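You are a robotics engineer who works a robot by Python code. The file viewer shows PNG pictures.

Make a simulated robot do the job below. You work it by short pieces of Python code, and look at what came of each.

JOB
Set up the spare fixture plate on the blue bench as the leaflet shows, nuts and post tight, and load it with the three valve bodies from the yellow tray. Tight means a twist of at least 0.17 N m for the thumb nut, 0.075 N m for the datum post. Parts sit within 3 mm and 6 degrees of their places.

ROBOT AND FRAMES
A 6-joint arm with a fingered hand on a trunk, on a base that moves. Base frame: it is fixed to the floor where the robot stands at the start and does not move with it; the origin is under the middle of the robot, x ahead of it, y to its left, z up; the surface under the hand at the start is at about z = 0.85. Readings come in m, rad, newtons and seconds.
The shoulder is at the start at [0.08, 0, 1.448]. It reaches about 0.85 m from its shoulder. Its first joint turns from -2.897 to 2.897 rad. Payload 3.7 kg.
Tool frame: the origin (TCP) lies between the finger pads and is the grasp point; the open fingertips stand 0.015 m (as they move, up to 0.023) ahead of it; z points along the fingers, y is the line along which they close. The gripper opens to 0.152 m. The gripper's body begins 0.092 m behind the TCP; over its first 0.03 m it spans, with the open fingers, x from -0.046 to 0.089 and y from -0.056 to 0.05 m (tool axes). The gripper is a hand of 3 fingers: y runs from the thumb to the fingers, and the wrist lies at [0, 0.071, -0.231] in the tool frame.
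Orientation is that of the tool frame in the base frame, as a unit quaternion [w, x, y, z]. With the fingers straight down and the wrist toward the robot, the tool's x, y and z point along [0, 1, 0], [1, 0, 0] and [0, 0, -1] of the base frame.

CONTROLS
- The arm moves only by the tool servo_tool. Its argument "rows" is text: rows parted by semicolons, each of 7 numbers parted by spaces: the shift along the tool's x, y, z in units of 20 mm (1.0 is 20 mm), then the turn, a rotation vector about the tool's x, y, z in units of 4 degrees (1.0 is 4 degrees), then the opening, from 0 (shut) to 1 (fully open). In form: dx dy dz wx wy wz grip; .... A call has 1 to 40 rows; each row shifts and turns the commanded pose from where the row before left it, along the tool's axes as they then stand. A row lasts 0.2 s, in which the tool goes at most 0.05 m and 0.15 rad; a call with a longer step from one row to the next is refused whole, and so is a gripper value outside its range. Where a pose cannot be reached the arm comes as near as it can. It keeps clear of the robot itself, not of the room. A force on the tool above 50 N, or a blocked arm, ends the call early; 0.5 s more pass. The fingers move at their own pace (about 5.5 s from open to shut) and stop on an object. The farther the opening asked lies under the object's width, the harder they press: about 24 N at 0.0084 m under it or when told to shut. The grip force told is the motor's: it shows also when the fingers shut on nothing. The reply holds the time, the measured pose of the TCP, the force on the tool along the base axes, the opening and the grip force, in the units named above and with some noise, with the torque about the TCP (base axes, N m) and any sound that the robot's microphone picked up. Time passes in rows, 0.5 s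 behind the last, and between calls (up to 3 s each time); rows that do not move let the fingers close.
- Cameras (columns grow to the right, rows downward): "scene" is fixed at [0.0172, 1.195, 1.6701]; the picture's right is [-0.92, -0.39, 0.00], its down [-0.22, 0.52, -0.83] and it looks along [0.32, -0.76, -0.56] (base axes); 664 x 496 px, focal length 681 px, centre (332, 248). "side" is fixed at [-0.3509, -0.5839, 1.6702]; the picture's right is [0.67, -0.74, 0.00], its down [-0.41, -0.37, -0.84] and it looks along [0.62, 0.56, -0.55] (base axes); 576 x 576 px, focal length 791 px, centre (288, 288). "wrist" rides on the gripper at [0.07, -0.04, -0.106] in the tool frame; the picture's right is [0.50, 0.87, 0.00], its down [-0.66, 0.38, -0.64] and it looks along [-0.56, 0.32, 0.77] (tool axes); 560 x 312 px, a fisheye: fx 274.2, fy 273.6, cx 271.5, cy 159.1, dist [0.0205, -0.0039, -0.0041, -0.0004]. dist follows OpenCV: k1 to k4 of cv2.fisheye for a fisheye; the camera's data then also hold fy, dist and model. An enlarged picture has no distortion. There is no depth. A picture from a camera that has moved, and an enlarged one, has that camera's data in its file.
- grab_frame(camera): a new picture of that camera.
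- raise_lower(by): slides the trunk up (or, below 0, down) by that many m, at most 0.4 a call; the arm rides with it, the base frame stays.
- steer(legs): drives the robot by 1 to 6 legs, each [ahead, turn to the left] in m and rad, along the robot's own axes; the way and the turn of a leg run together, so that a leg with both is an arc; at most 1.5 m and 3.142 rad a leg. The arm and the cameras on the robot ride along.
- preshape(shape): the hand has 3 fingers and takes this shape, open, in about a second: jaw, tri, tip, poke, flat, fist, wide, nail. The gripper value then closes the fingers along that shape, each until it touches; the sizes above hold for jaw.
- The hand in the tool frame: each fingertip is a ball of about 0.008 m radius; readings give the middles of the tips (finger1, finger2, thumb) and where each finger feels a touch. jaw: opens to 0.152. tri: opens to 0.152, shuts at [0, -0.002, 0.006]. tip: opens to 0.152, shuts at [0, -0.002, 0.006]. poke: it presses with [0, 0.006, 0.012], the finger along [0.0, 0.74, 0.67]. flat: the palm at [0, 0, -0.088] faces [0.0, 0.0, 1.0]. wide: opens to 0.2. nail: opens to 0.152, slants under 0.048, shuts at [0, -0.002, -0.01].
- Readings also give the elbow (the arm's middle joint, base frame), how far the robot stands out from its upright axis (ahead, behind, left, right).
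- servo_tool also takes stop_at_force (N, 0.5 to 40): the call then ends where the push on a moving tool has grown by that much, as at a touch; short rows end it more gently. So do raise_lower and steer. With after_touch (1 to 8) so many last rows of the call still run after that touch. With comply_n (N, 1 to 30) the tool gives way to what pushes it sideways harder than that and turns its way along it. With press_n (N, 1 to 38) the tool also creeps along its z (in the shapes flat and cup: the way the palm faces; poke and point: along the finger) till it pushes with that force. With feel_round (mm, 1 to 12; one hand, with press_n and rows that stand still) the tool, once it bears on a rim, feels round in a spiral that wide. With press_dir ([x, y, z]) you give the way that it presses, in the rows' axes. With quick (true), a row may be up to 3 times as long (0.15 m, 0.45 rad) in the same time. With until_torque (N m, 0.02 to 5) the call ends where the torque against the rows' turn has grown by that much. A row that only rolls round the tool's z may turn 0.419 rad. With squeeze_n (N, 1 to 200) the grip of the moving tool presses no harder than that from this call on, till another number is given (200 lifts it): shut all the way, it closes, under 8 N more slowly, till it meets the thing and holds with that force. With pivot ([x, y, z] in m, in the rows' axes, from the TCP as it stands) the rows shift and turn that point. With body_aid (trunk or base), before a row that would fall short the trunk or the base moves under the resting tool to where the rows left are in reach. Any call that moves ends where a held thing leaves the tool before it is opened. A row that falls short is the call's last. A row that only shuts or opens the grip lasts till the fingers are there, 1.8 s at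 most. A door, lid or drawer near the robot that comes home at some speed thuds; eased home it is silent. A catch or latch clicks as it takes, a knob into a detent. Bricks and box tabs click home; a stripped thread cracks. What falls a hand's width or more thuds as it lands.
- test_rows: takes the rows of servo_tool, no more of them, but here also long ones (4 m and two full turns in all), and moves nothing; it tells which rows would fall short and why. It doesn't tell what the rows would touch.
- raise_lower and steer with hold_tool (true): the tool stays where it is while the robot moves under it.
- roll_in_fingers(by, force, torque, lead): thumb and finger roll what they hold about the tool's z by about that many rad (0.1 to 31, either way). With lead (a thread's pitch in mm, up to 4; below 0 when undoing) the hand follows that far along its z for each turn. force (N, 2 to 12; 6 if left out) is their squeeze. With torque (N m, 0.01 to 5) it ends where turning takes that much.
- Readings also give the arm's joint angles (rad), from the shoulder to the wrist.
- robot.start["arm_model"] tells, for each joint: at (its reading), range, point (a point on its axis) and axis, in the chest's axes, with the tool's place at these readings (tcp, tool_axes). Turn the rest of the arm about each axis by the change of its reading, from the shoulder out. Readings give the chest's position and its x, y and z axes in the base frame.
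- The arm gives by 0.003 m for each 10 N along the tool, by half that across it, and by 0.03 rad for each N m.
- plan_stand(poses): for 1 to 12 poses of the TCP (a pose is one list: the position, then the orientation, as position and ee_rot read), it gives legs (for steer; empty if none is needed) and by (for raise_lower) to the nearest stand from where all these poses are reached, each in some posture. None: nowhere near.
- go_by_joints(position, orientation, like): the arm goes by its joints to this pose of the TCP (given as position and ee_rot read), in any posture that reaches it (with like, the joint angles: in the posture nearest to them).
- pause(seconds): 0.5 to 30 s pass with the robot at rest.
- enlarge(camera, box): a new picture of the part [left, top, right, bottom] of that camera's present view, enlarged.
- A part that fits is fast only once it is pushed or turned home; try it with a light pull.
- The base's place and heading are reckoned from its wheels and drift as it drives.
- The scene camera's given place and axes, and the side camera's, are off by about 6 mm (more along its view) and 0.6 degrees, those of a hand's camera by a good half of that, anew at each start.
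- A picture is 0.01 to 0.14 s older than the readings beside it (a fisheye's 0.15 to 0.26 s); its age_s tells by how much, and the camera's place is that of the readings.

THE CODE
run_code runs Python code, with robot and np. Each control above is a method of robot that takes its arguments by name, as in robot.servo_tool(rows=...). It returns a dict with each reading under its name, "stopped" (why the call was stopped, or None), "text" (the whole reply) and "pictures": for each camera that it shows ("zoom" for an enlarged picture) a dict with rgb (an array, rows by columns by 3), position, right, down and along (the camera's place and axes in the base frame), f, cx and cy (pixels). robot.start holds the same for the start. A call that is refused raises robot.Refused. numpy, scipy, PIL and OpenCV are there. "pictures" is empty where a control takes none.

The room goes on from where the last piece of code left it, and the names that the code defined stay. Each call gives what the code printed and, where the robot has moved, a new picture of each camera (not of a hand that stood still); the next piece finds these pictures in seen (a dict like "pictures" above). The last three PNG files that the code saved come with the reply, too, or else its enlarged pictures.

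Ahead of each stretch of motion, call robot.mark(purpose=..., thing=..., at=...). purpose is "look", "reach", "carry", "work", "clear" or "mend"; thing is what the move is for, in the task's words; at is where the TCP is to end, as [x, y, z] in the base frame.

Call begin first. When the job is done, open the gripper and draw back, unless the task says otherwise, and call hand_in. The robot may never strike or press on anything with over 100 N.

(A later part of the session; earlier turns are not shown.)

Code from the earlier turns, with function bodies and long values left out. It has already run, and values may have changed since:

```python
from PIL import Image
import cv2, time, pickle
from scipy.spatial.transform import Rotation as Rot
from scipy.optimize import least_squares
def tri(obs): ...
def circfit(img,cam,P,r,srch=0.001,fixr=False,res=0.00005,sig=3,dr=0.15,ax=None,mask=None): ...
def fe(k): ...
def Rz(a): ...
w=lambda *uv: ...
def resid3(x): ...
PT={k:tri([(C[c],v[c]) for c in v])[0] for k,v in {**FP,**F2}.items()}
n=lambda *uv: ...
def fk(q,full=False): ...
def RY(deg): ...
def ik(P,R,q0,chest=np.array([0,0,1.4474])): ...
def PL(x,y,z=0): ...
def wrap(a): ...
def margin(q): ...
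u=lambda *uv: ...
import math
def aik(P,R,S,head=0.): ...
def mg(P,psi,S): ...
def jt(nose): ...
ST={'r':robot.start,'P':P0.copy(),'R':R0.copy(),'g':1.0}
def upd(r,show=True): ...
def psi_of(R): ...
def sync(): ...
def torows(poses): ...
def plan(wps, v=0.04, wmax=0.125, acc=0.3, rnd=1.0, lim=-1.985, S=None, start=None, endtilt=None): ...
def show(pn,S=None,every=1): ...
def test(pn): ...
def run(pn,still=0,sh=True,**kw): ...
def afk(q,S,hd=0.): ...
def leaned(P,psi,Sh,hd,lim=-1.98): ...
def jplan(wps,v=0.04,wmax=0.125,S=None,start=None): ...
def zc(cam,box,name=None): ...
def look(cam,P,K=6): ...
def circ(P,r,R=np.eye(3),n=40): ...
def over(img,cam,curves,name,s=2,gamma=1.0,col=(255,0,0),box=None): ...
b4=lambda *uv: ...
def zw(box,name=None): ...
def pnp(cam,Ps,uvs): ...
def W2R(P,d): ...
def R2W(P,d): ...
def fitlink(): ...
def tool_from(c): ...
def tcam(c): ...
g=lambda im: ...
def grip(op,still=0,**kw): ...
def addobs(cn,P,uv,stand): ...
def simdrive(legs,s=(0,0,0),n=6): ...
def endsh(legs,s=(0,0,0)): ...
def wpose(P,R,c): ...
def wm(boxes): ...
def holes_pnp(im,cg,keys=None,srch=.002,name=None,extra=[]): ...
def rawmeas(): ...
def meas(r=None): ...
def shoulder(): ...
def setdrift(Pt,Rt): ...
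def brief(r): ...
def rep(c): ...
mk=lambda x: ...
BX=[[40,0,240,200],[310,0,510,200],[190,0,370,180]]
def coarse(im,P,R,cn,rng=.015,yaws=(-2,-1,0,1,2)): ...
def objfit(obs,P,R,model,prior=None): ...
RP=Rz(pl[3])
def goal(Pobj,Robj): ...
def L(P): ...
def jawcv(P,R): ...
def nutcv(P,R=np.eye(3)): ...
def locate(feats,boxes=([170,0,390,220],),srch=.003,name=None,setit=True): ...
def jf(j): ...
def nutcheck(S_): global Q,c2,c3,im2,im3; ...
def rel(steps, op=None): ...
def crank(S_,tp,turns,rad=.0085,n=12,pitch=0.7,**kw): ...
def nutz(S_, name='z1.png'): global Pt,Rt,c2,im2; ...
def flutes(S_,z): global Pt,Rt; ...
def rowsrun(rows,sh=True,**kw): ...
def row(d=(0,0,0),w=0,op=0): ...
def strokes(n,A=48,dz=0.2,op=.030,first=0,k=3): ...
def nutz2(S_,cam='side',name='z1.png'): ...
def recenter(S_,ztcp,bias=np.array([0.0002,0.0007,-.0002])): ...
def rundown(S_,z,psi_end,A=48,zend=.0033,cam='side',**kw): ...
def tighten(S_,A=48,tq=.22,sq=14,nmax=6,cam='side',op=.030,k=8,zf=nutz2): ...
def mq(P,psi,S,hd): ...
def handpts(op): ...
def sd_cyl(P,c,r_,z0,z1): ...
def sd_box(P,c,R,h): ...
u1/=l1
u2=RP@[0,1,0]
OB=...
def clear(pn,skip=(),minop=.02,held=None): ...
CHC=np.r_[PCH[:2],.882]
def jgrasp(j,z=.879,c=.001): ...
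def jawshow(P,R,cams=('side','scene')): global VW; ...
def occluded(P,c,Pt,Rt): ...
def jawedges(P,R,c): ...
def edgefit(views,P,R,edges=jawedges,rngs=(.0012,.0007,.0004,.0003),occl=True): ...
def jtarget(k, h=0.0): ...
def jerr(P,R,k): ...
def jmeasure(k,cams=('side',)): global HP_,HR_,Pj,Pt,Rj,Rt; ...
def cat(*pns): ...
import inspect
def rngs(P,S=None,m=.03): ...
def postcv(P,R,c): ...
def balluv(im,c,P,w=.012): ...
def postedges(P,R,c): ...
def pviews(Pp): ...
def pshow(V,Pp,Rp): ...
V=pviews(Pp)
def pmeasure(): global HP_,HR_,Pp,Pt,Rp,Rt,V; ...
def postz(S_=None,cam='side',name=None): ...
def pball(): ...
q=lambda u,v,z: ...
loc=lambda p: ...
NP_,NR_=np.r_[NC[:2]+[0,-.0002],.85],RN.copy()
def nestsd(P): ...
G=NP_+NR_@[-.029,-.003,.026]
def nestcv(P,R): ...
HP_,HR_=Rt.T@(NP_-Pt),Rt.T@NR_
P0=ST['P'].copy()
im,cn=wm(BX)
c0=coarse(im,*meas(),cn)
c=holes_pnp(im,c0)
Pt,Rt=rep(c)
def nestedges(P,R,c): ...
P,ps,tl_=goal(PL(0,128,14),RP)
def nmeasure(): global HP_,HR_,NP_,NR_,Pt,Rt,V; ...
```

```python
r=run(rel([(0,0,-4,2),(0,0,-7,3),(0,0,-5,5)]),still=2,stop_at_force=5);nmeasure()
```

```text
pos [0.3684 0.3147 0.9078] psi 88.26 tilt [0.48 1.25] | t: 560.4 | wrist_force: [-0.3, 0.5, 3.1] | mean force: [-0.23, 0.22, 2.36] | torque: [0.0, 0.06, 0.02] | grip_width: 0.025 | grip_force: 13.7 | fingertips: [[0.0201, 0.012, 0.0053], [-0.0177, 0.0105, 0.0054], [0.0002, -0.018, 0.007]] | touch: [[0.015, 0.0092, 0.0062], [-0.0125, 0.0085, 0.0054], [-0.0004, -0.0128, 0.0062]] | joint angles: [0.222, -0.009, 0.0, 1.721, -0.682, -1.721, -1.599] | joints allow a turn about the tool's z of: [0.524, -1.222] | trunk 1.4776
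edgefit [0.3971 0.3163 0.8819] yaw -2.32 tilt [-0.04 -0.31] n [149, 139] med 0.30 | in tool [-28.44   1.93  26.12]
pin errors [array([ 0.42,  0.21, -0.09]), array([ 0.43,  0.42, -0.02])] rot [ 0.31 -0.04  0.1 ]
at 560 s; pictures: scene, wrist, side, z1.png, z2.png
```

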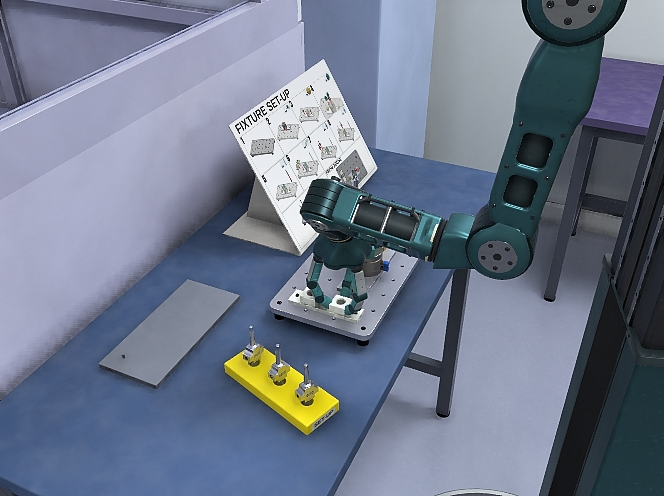

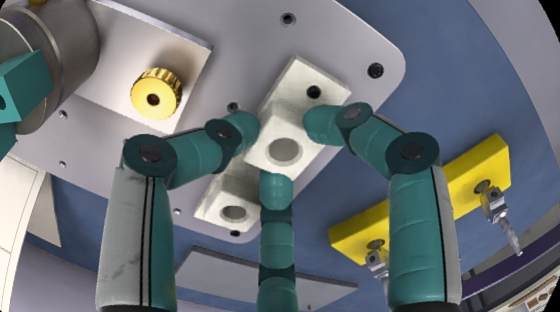

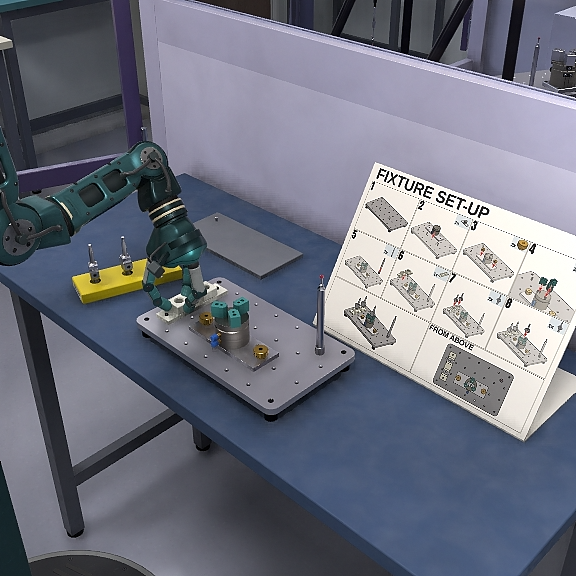

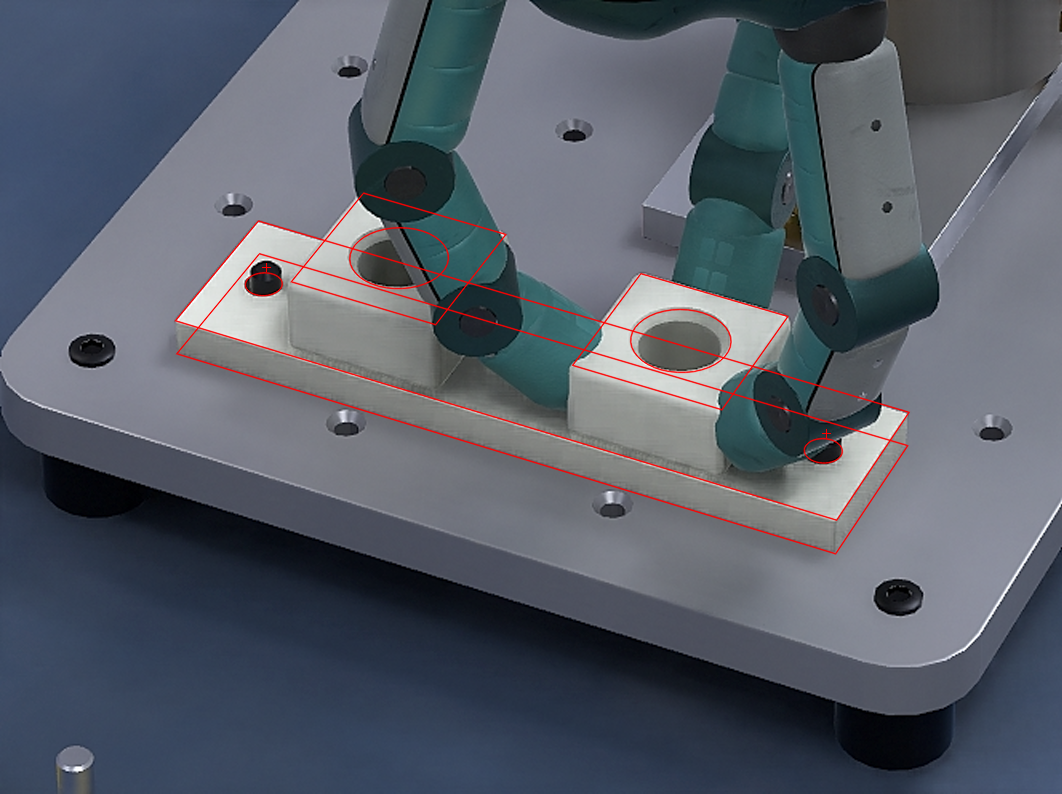

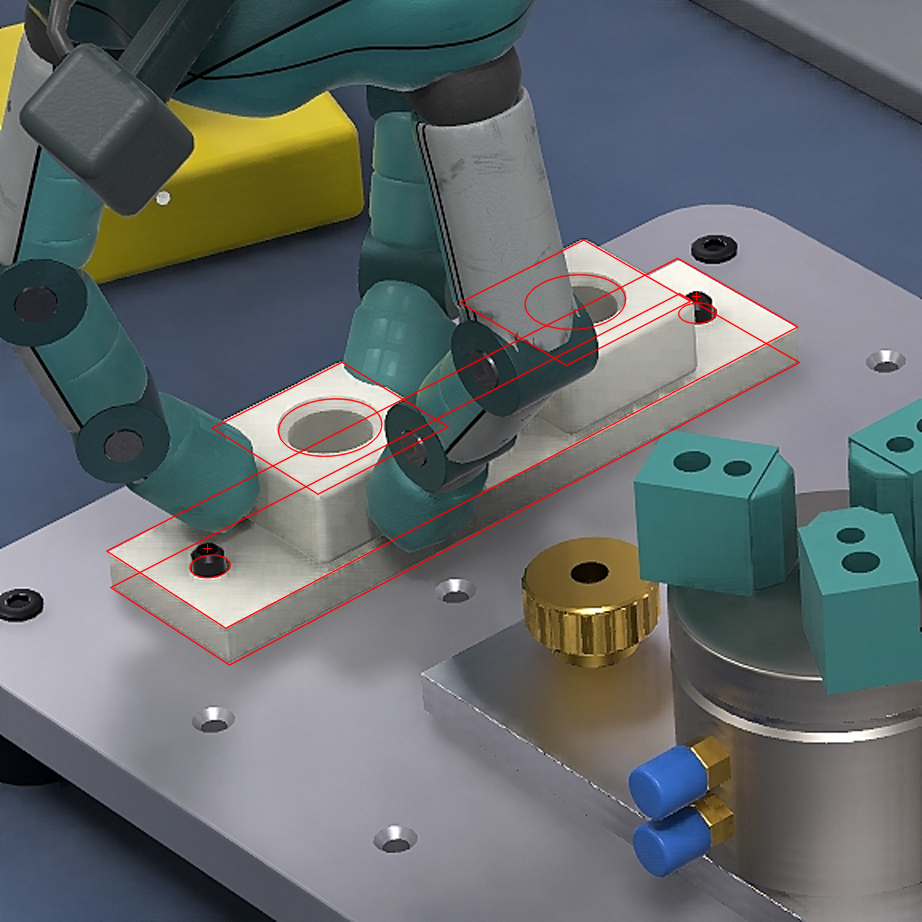

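```python
Vc=np.array([.385,.508,.905])
VS=look('scene',Vc);VD=look('side',Vc)
Image.fromarray(cv2.resize(VS[0],None,fx=3,fy=3,interpolation=cv2.INTER_CUBIC)).save('z1.png');Image.fromarray(cv2.resize(VD[0],None,fx=3,fy=3,interpolation=cv2.INTER_CUBIC)).save('z2.png')
im,cn=zw([450,160,550,260]);Image.fromarray(cv2.resize(im,None,fx=2,fy=2,interpolation=cv2.INTER_CUBIC)).save('z3.png')
```

```text
at 560 s; pictures: z1.png, z2.png, z3.png
```

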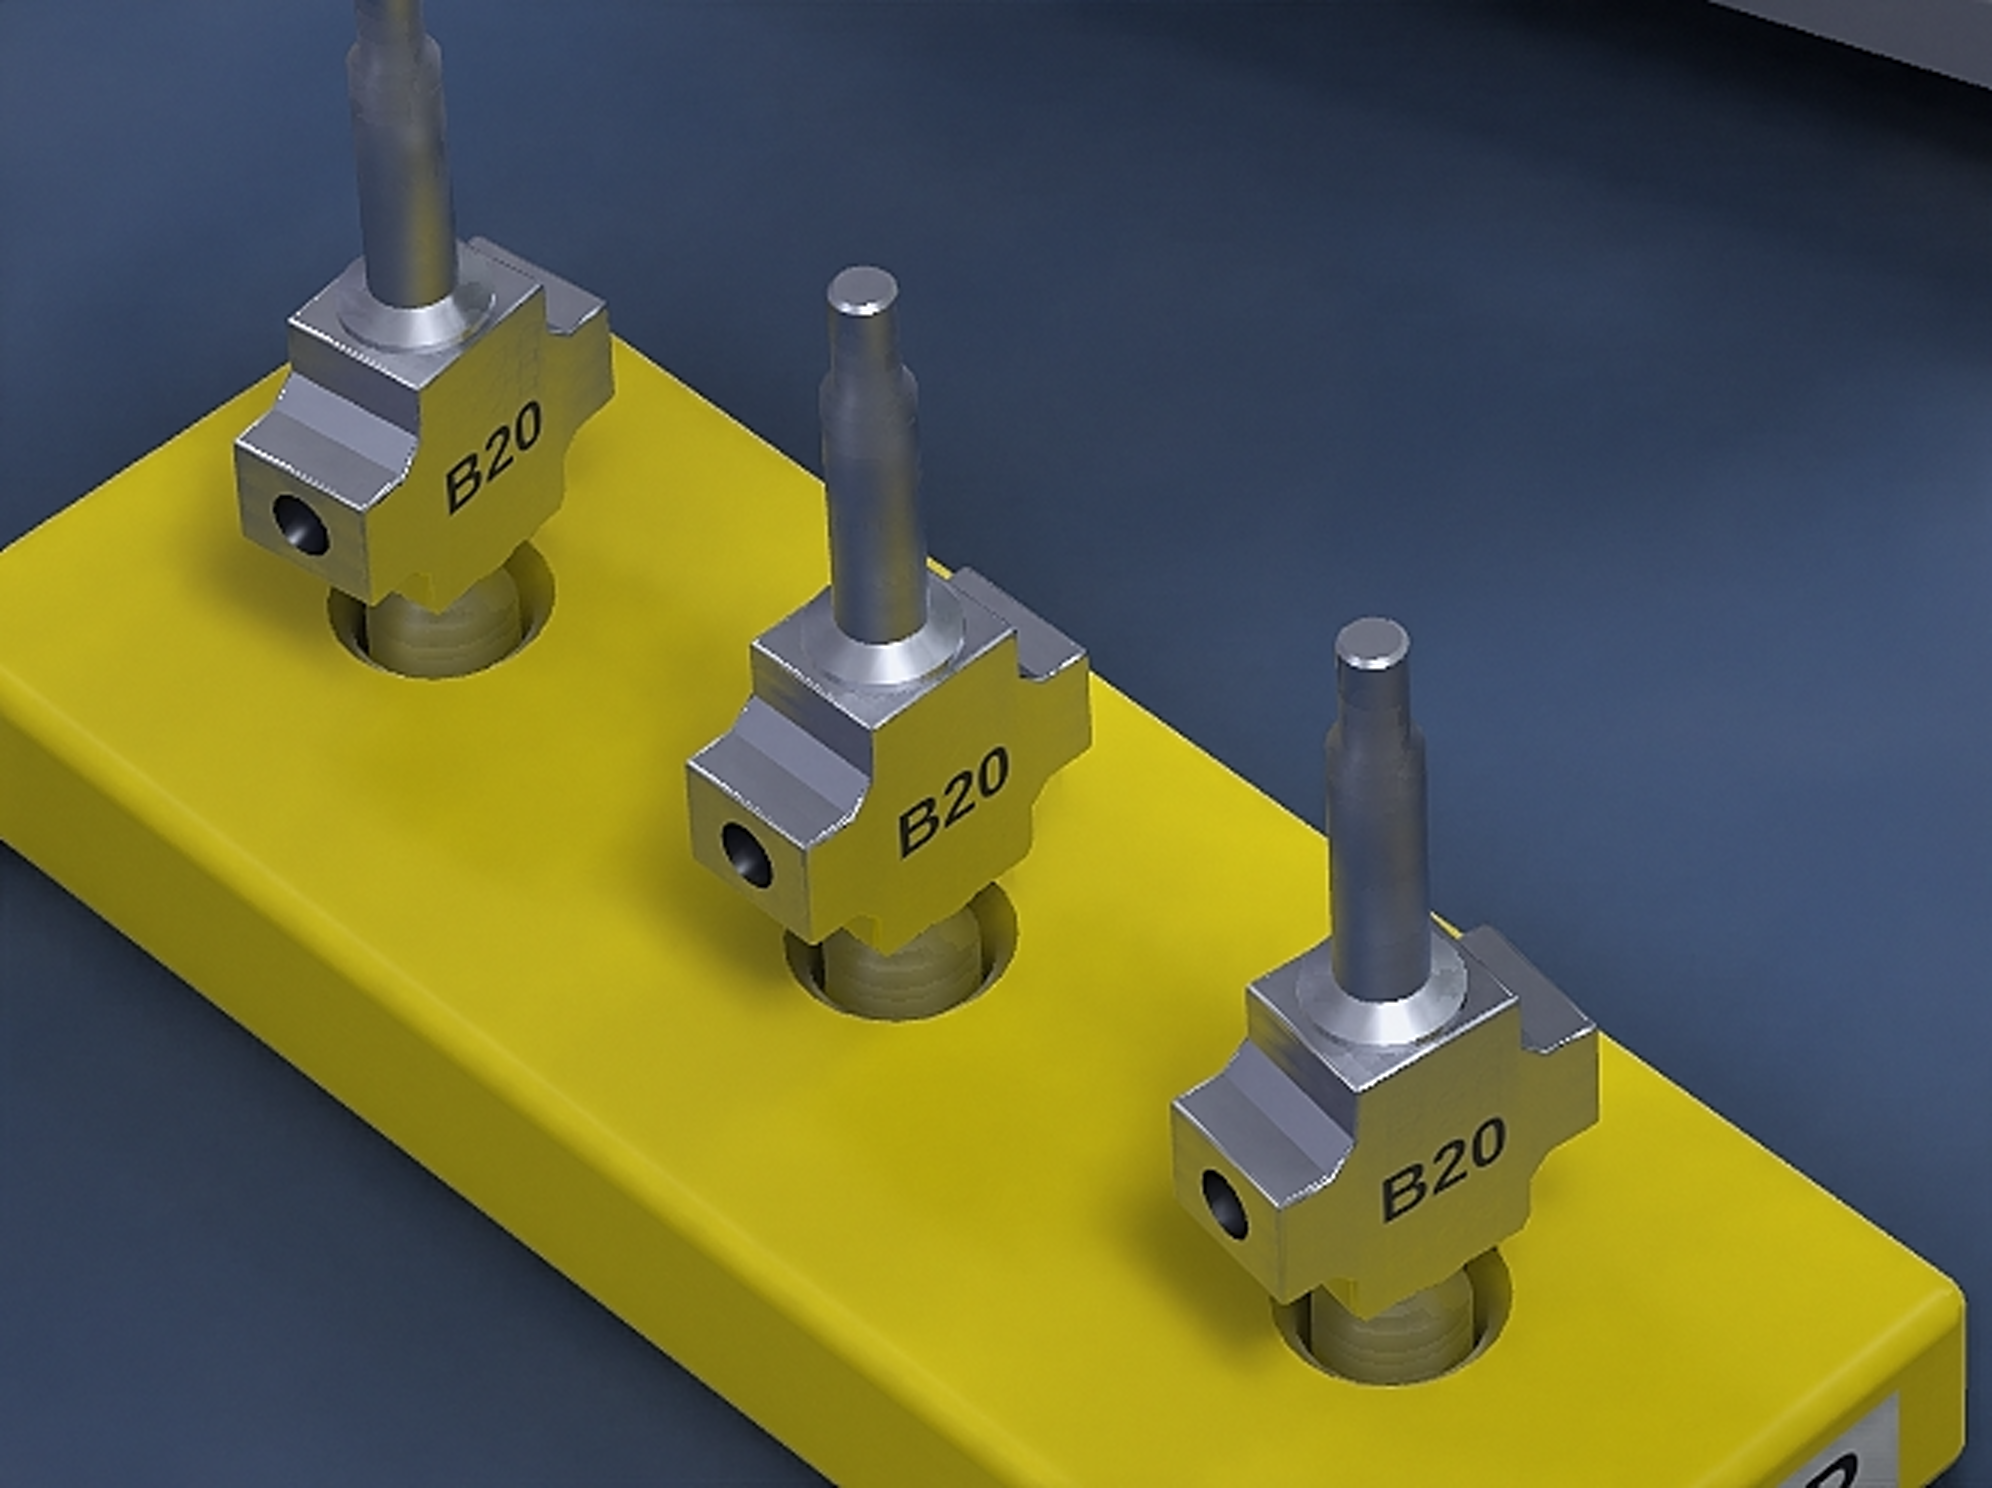

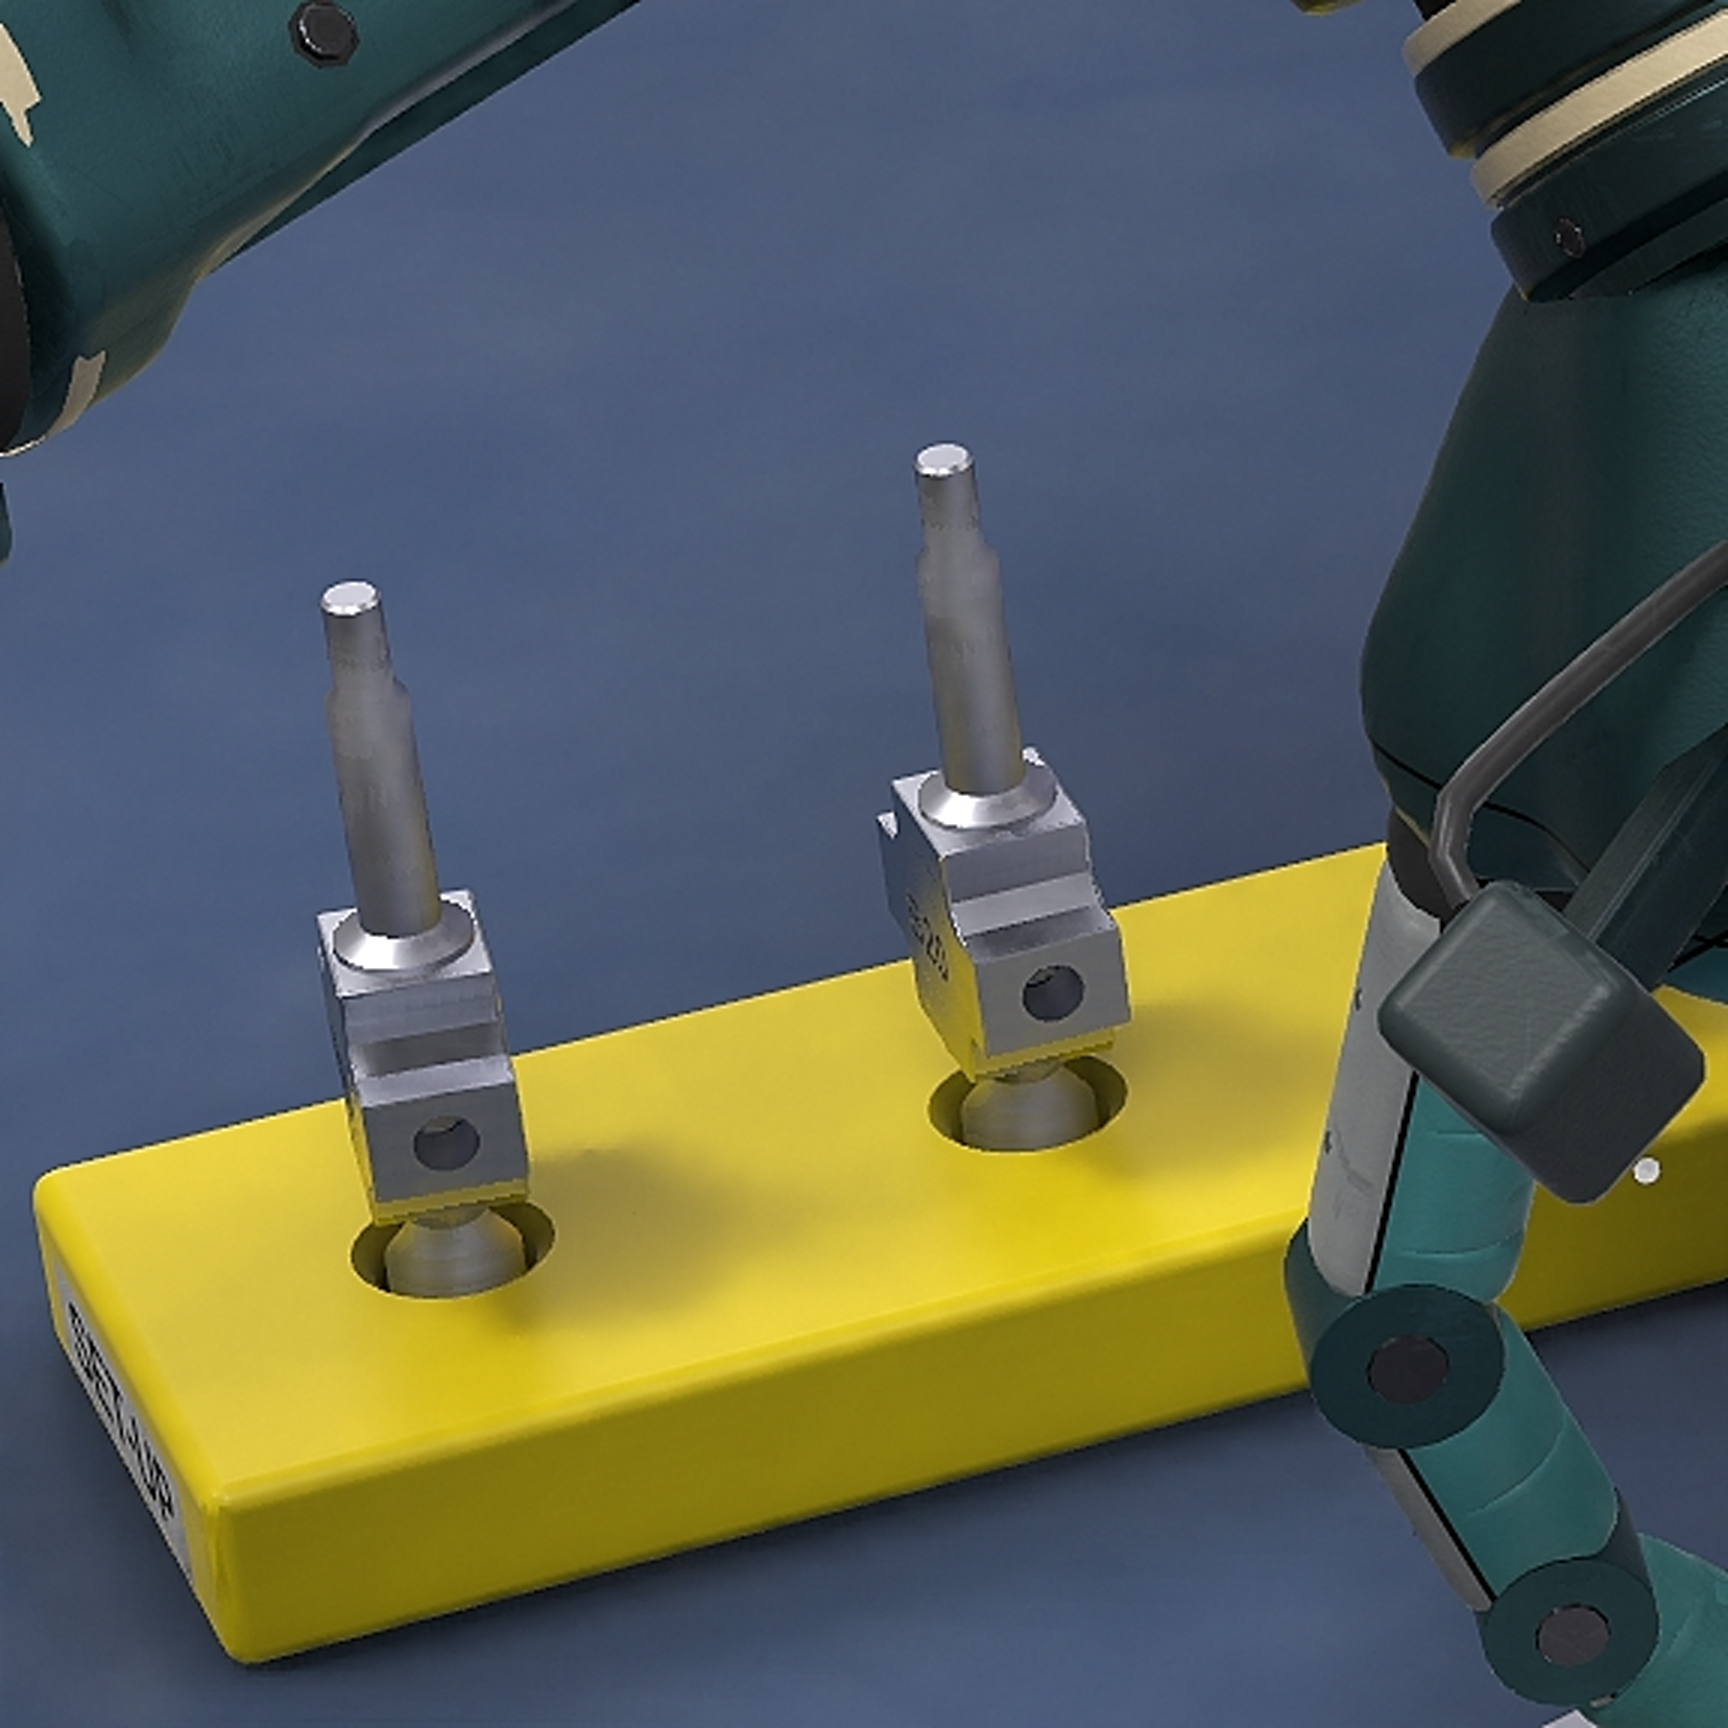

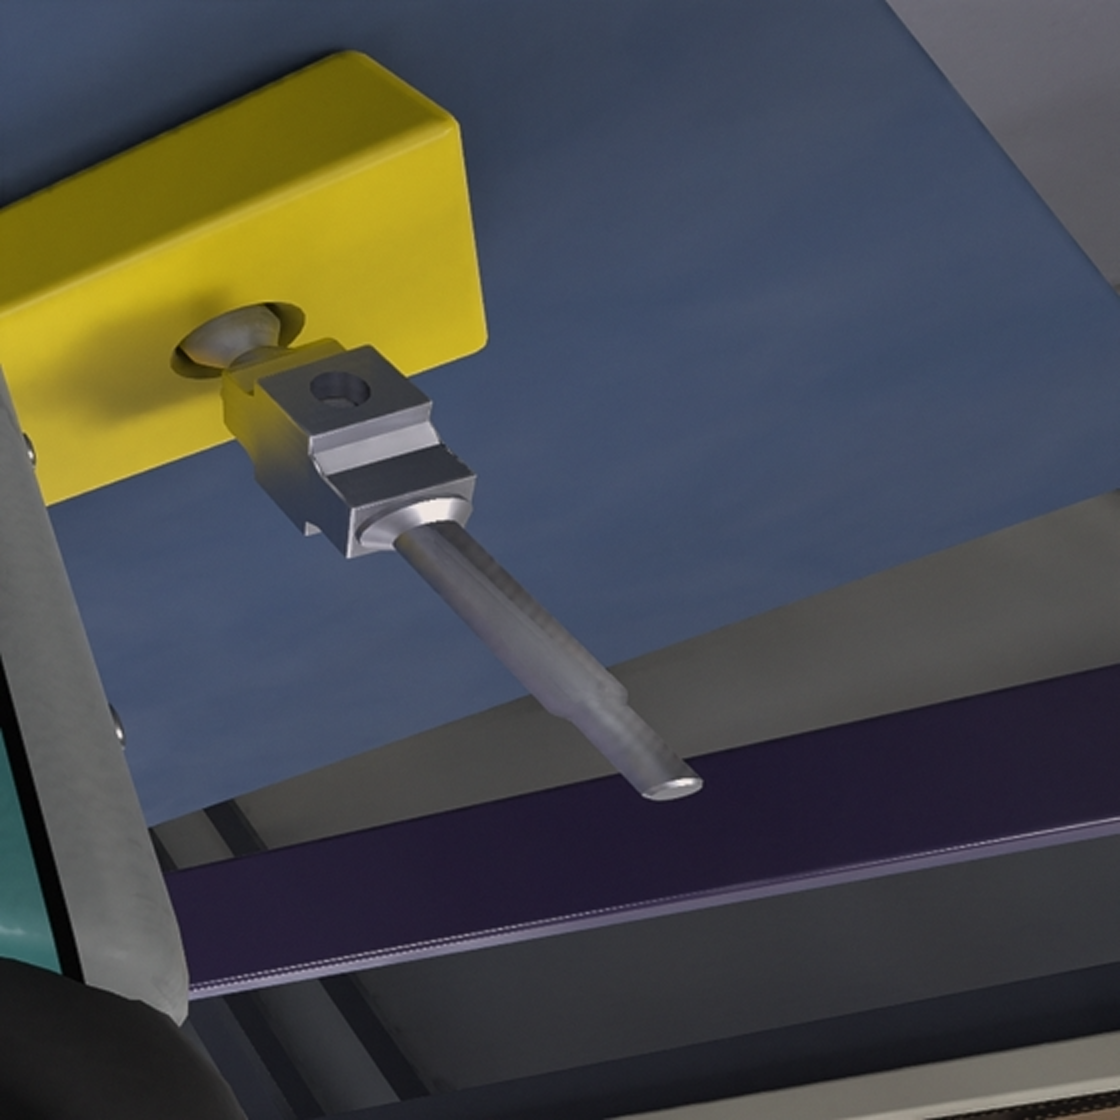

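```python
ks=['T','b+-','b++','b-+','p+-','p++','p-+','q++','q-+'];kd=['T','b-+','b--','b++','b+-','p-+','p--','q-+','q--']
O={1:[(VS[1],ks,[(1372,639),(1247,988),(1357,1090),(1518,993),(1172,1103),(1279,1207),(1598,1024),(1283,1303),(1599,1120)]),(VD[1],kd,[(351,596),(336,995),(492,970),(317,914),(470,890),(362,1105),(517,1080),(374,1204),(529,1179)])],
2:[(VS[1],ks,[(862,287),(752,644),(873,728),(1015,628),(686,765),(805,851),(1088,653),(813,945),(1091,745)]),(VD[1],kd,[(944,458),(943,855),(1086,820),(891,781),(1036,747),(975,963),(1121,927),(985,1058),(1130,1021)])],
3:[(VS[1],ks[1:],[(288,319),(418,388),(542,285),(233,443),(362,511),(607,304),(372,604),(614,395)])]}
def vpt(k,m):
    if k=='T': return np.zeros(3)
    sx,sy=[1 if s=='+' else -1 for s in k[1:]];return np.array([sx*(m[0] if k[0]=='b' else m[1]),sy*m[2],-{'b':m[3],'p':m[4],'q':m[5]}[k[0]]])
def f(x):
    e=[]
    for j in(1,2,3):
        p=x[6+4*(j-1):10+4*(j-1)]
        for c,K,U in O[j]: e+=[c.proj(p[:3]+Rz(p[3])@vpt(k,x))-((np.array(u)+.5)/3-.5) for k,u in zip(K,U)]
    return np.r_[np.concatenate(e),(x[16]-x[12])*1e4]
o=least_squares(f,np.r_[.009,.017,.008,.04,.049,.06,PT['v1top'],1.08,PT['v2top'],1.22,PT['v3top'],1.36],x_scale=.001);VM=o.x[:6];print(VM*1000,np.sqrt(np.mean(o.fun**2)))
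VP={j:(o.x[2+4*j:5+4*j],Rz(o.x[5+4*j])) for j in(1,2,3)}
for j in VP: print(VP[j][0],np.degrees(o.x[5+4*j]))
u3=lambda u,v:(np.array([u,v])+.5)/3-.5
print('hole',tri([(VS[1],u3(1391,1302)),(VD[1],u3(452,1246))]),tri([(VS[1],u3(901,941)),(VD[1],u3(1028,1101))]))
sc_=np.linalg.norm(VP[1][0]-[0,0,.078]-VD[1].C)/VD[1].f/3*1000;print('spigot',141*sc_,'hole',205*sc_,'stem',82*sc_)
for u in((1313,1330),(1473,1320),(1271,1305),(1512,1298)): print(VS[1].onz(u3(*u),.871))
for z in(.0,.009,.012,.037): print(z,(VD[1].proj(VP[1][0]-[0,0,z])+.5)*3)
```

```text
[ 8.5305 16.8267  7.7349 40.9714 49.6082 61.0998] 0.42771478121976036
[0.34   0.5251 0.9498] 61.13293454246369
[0.398  0.5032 0.9497] 69.24688738135366
[0.456  0.4812 0.9497] 76.93197077702494
hole (array([0.34  , 0.5255, 0.8715]), [array([-0.2, -0.2]), array([-0.2,  0.2])]) (array([0.3981, 0.5034, 0.8716]), [array([-0.3, -0.3]), array([-0.3,  0.3])])
spigot 15.135730992571297 hole 22.005850024660397 stem 8.802340009864158
[0.345  0.5306 0.871 ]
[0.3328 0.5243 0.871 ]
[0.3496 0.5294 0.871 ]
[0.3307 0.5207 0.871 ]
0.0 [350.8817 595.4841]
0.009 [363.0501 672.4669]
0.012 [367.088  698.0126]
0.037 [400.388  908.6832]
at 560 s; pictures: none, as the robot has not moved
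```

```python
def valcv(P,R,c=None,Lv=None):
    g=lambda *k:np.array([P+R@vpt(i,VM) for i in k])
    cv=[g('b++','b+-','b--','b-+','b++'),g('p++','p+-','q+-','q++','p++'),g('p-+','p--','q--','q-+','p-+'),circ(P-R[:,2]*.0005,.003,R)]
    if Lv: cv+=[circ(P-R[:,2]*Lv,.007,R)]
    return cv
def vreach(j,ps,start_op,up):
    global G,P0
    G=np.r_[VP[j][0][:2],.931];P0=ST['P'].copy();d=G-P0;d[2]=0;d/=np.linalg.norm(d);zt=max(P0[2]+up,.978)
    pn=plan([(P0+[0,0,up],None,None,.018),(np.r_[(G-d*.035)[:2],.982],ps,.030),(G+[0,0,.042],ps,None,.022),(G+[0,0,.010],ps,.026,.014)],start=(ST['P'],ST['R'],start_op/.152),rnd=1.2)
    clear(pn);test(pn);return pn
print([[x[0] for x in rngs(np.r_[p[:2],z]) if 0<x[0]<215] for p,z in((VP[1][0],.98),(PL(-29,128),.99),(VP[2][0],.98),(PL(29,128),.99),(VP[3][0],.98),(CHC,1.04))])
pn=vreach(1,126,.040,.030)
```

```text
[[124, 202], [87, 162, 178], [112, 194, 210], [83, 162, 180], [99, 188, 204], [74, 138, 158]]
Traceback (most recent call last):
  File "code122", line 12, in <module>
    pn=vreach(1,126,.040,.030)
  File "code122", line 10, in vreach
    clear(pn);test(pn);return pn
    ~~~~~^^^^
  File "code61", line 34, in clear
    d=f(W)-H[:,3];m=d.argmin()
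      ~^^^
  File "code61", line 20, in <lambda>
    'leaflet':lambda P:sd_box(P,np.array([.5277,.146,.85])+u1*l1/2-u2*.22,np.array([u1,u2,u3]).T,np.array([l1/2,.22,.003])),
                                                                          ~~~~~~~~^^^^^^^^^^^^
ValueError: setting an array element with a sequence. The requested array has an inhomogeneous shape after 1 dimensions. The detected shape was (3,) + inhomogeneous part.
at 560 s; pictures: none, as the robot has not moved
```

```python
u3=np.cross(u1,u2)
pn=vreach(1,129,.040,.030)
```

```text
clearance {'chuck': (33, 0, 'th'), 'plate': (10, 0, 'th'), 'npins': (2, 0, 'f1'), 'v1': (7, 13, 'f2'), 'j2': (27, 0, 'th'), 'v2': (19, 13, 'th'), 'nest': (0, 0, 'f1')}
joint margin 0.104 rows 14 max tilt 0.0
every row is in reach
fingertips at the last pose, as now bent (base frame): [[0.329, 0.515, 0.935], [0.36, 0.538, 0.935], [0.364, 0.504, 0.935]]
at 560 s; pictures: scene, wrist, side
```

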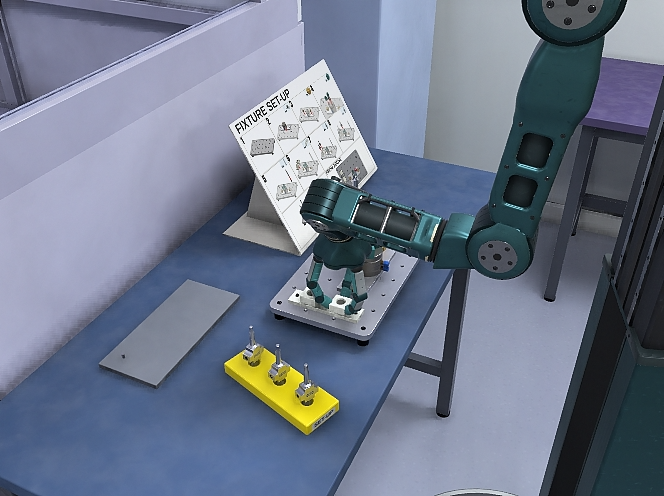

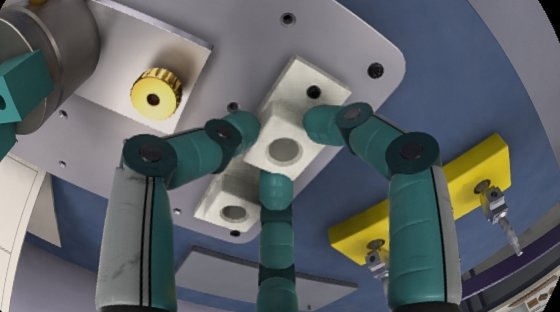

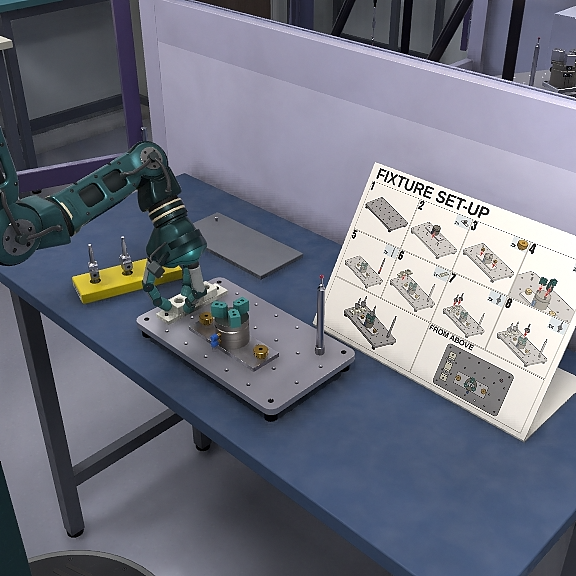

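```python
robot.mark(purpose='clear',thing='nest',at=L(P0+[0,0,.03]))
r=grip(.040,still=1)
robot.mark(purpose='reach',thing='valve body',at=L(G))
r=run(pn,still=2)
def valedges(P,R,c):
    v=R.T@(c.C-P);X=[];T=[]
    def seg(a,b,n=12):
        a,b=vpt(a,VM),vpt(b,VM)
        for s in np.linspace(.08,.92,n): X.append(a*(1-s)+b*s);T.append((b-a)/np.linalg.norm(b-a))
    sx='+' if v[0]>0 else '-';sy='+' if v[1]>0 else '-'
    for a,b in(('b++','b+-'),('b+-','b--'),('b--','b-+'),('b-+','b++')): seg(a,b)
    seg('p%s+'%sx,'p%s-'%sx)
    if abs(v[0])>.03: seg('q%s+'%sx,'q%s-'%sx);seg('p%s+'%sx,'q%s+'%sx,8);seg('p%s-'%sx,'q%s-'%sx,8)
    ox='-' if sx=='+' else '+';seg('p%s+'%ox,'p%s-'%ox)
    for t in np.linspace(0,2*np.pi,16,endpoint=False): X.append([.0028*np.cos(t),.0028*np.sin(t),-.0003]);T.append([-np.sin(t),np.cos(t),0])
    az=math.atan2(v[1],v[0])
    for zs,r_ in((np.linspace(-.035,-.013,10),.004),(np.linspace(-.008,-.002,4),.003))+(((np.linspace(-VL+.002,-.080,10),.007),) if VL else ()):
        b=math.acos(r_/math.hypot(v[0],v[1]))
        for t in(az+b,az-b):
            for z in zs: X.append([r_*np.cos(t),r_*np.sin(t),z]);T.append([0,0,1])
    X,T=np.array(X),np.array(T);uv=c.proj(P+X@R.T);ok=(uv>8).all(1)&(uv<c.sz-8).all(1)
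    d=v-X;d/=np.linalg.norm(d,axis=1)[:,None]
    for t in np.arange(.002,.06,.001):
        Y=X+d*t;A=np.abs(Y);ok&=~((np.hypot(Y[:,0],Y[:,1])<.004)&(Y[:,2]<-.01)&(Y[:,2]>-.042))
        ok&=~((A[:,1]<VM[2])&(((A[:,0]<VM[0])&(Y[:,2]<-VM[3])&(Y[:,2]>-.07))|((A[:,0]<VM[1])&(Y[:,2]<-VM[4])&(Y[:,2]>-VM[5]))))
        W=P+Y@R.T;ok&=nestsd(W)>0
        for k in('j1','j2','j3'): ok&=OB[k](W)>0
    return X[ok],T[ok]
VL=None
def vlocate(j):
    global Pt,Rt
    Pt,Rt=meas();im,cn=zw([220,65,330,175]);c=wpose(Pt,Rt,cn);c.sz=np.array([560,560]);P,R=VP[j]
    Q,rr,s_=circfit(im,c,P-[0,0,.0003],.0028,srch=.003,res=.0001,sig=2,fixr=True);print('top offset',((Q-P)*1000).round(2))
    P2,R2=edgefit([(im,c)],np.r_[Q[:2],P[2]],R,edges=valedges);over(im,c,valcv(P2,R2),'z1.png',1.8,.7);print('fit offset',((P2-P)*1000).round(2),'stem at grip in hand (world mm)',((P2-R2[:,2]*.025-Pt)*1000).round(2));return P2,R2
P2,R2=vlocate(1)
```

```text
pos [0.3684 0.313  0.9067] psi 88.26 tilt [0.48 1.37] | t: 561.8 | wrist_force: [0.7, 0.6, 0.1] | mean force: [-0.01, -0.01, 1.52] | torque: [-0.01, 0.0, -0.03] | grip_width: 0.043 | grip_force: 0.0 | fingertips: [[0.0276, 0.0157, 0.0067], [-0.0252, 0.0136, 0.0055], [0.0004, -0.0282, 0.0058]] | joint angles: [0.223, -0.009, 0.0, 1.716, -0.681, -1.716, -1.595] | joints allow a turn about the tool's z of: [0.524, -1.222] | trunk 1.4776
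pos [0.3388 0.5242 0.941 ] psi 128.85 tilt [0.18 0.18] | t: 565.1 | wrist_force: [0.5, 0.5, 0.2] | mean force: [-0.28, 0.06, 0.11] | torque: [-0.01, -0.01, -0.01] | grip_width: 0.0252 | grip_force: 0.2 | fingertips: [[0.0177, 0.0116, 0.0063], [-0.0178, 0.0115, 0.0063], [0.0001, -0.0207, 0.0069]] | joint angles: [-0.499, 0.031, 0.0, 1.798, -0.723, -1.819, -1.674] | joints allow a turn about the tool's z of: [0.175, -1.222] | trunk 1.4776
top offset [-1.94 -0.17 -0.3 ]
edgefit [0.3378 0.5242 0.9511] yaw 61.52 tilt [-0.14 -0.23] n [128] med 0.50 | in tool [  0.73   0.65 -10.09]
fit offset [-2.18 -0.97  1.24] stem at grip in hand (world mm) [ -0.95   0.12 -14.92]
at 565 s; pictures: scene, wrist, side, z1.png
```

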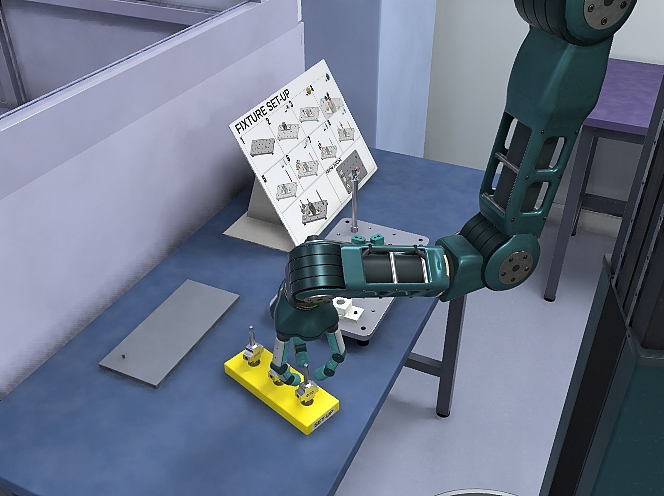

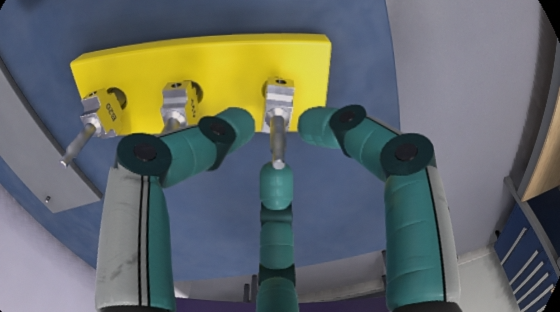

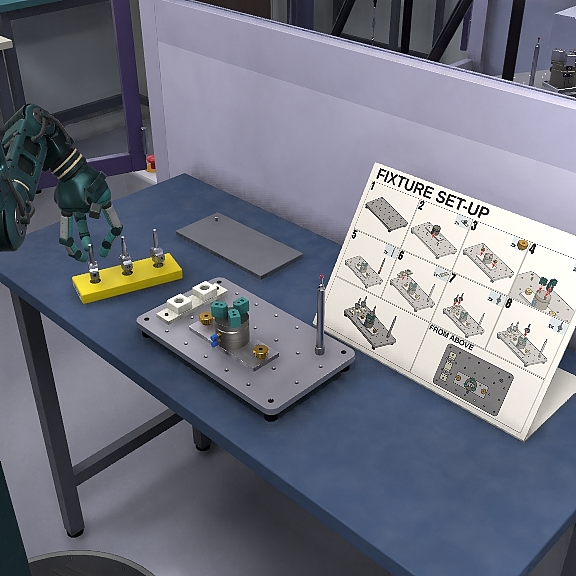

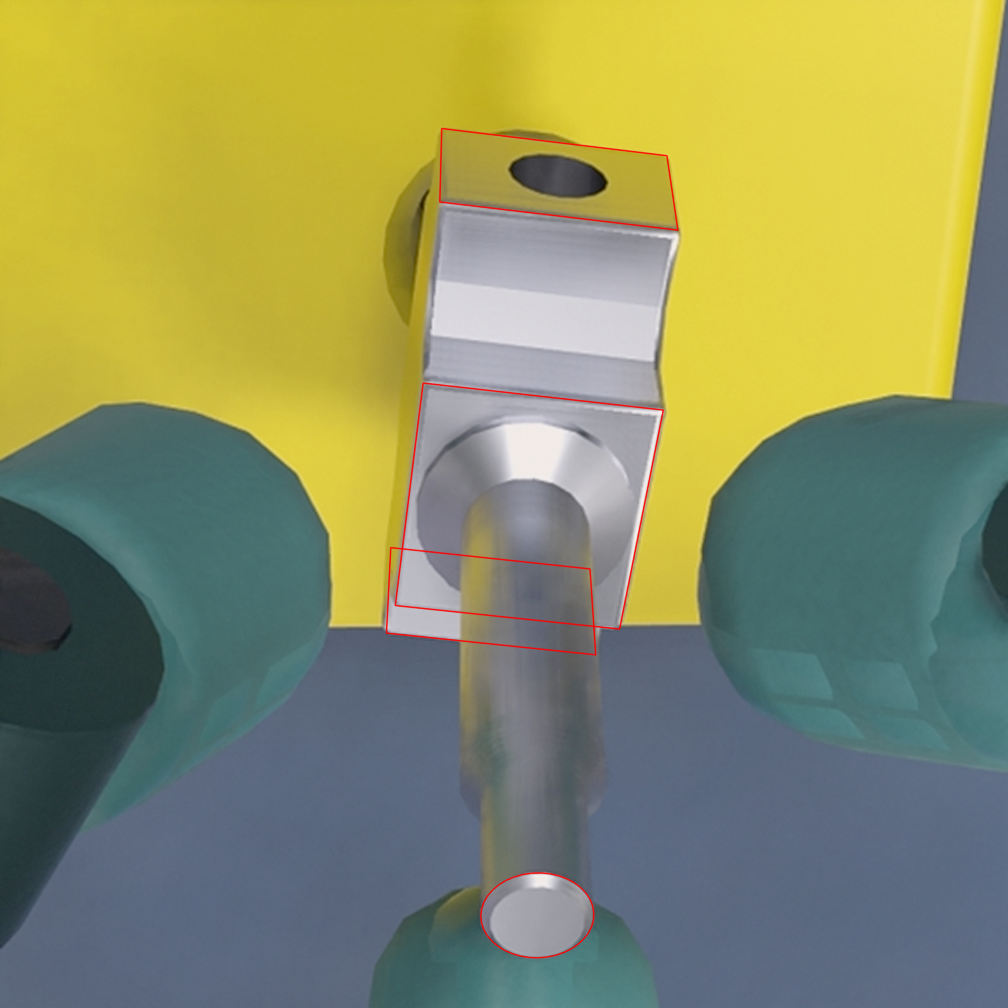

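```python
def vmeasure(P,R,target=None,cams=('scene','side'),wrist=False):
    global Pt,Rt,V,HP_,HR_
    Pt,Rt=meas();V=[look(cm,P-[0,0,.05]) for cm in cams]
    if wrist:
        im,cn=wm(BX);c=holes_pnp(im,wpose(*meas(),cn));Pt,Rt=rep(c);im,cn=zw([215,65,335,185]);V.append((im,wpose(Pt,Rt,cn)))
    for im,c in V: c.sz=np.array(im.shape[1::-1])
    P,R=edgefit(V,P,R,edges=valedges,rngs=(.002,.0015,.001,.0007,.0004,.0003))
    if target is not None: print('foot err',((P-R[:,2]*VL-target)*1000).round(2),'rot',np.degrees(Rot.from_matrix(R@RV.T).as_rotvec()).round(2))
    HP_,HR_=Rt.T@(P-Pt),Rt.T@R;T=[]
    for im,c in V:
        u_=c.proj(P-[0,0,.055]).astype(int)
        if np.linalg.norm(c.C-P)>.3: x0=int(np.clip(u_[0]-110,0,im.shape[1]-220));y0=int(np.clip(u_[1]-190,0,im.shape[0]-400));T.append(over(im,c,valcv(P,R,Lv=VL),None,2.8,.8,box=(x0,y0,x0+220,y0+400))[:1118])
        else: T.append(over(im,c,valcv(P,R,Lv=VL),None,2,.8,box=(110,0,450,560))[:1118])
    Image.fromarray(np.hstack(T)).save('z1.png');return P,R
RV=RP@Rz(np.pi/2)
r=run(rel([(-.8,.4,-6,1),(0,0,-4,1)],op=.018))
r=grip(0,still=3,squeeze_n=10)
Pv,Rv=vmeasure(*VP[1])
```

```text
pos [0.3381 0.5252 0.9312] psi 128.85 tilt [0.11 0.04] | t: 566.0 | wrist_force: [-0.5, 0.0, -0.5] | torque: [0.03, 0.0, 0.03] | grip_width: 0.0194 | grip_force: 0.1 | fingertips: [[0.0107, 0.0057, 0.0046], [-0.0116, 0.0057, 0.0045], [0.0002, -0.0154, 0.004]] | joint angles: [-0.504, 0.028, 0.0, 1.766, -0.717, -1.796, -1.648] | joints allow a turn about the tool's z of: [0.349, -1.222] | trunk 1.4776
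pos [0.3383 0.5253 0.9309] psi 128.85 tilt [0.18 0.18] | t: 567.7 | wrist_force: [0.8, 0.9, 0.3] | mean force: [0.13, 0.01, -0.09] | torque: [-0.01, 0.04, -0.02] | grip_width: 0.0062 | grip_force: 10.1 | fingertips: [[0.0088, 0.0051, 0.0057], [-0.0082, 0.0051, 0.0049], [-0.0002, -0.0105, 0.0039]] | touch: [[0.0026, 0.0024, 0.0059], [-0.0041, 0.0023, 0.0053], [0.0003, -0.005, 0.0049]] | joint angles: [-0.504, 0.028, 0.0, 1.765, -0.717, -1.794, -1.646] | joints allow a turn about the tool's z of: [0.349, -1.222] | trunk 1.4776
edgefit [0.3401 0.5251 0.9503] yaw 56.40 tilt [-0.11 -0.8 ] n [95, 99] med 0.30 | in tool [ -1.31  -1.21 -19.42]
at 568 s; pictures: scene, wrist, side, z1.png
```

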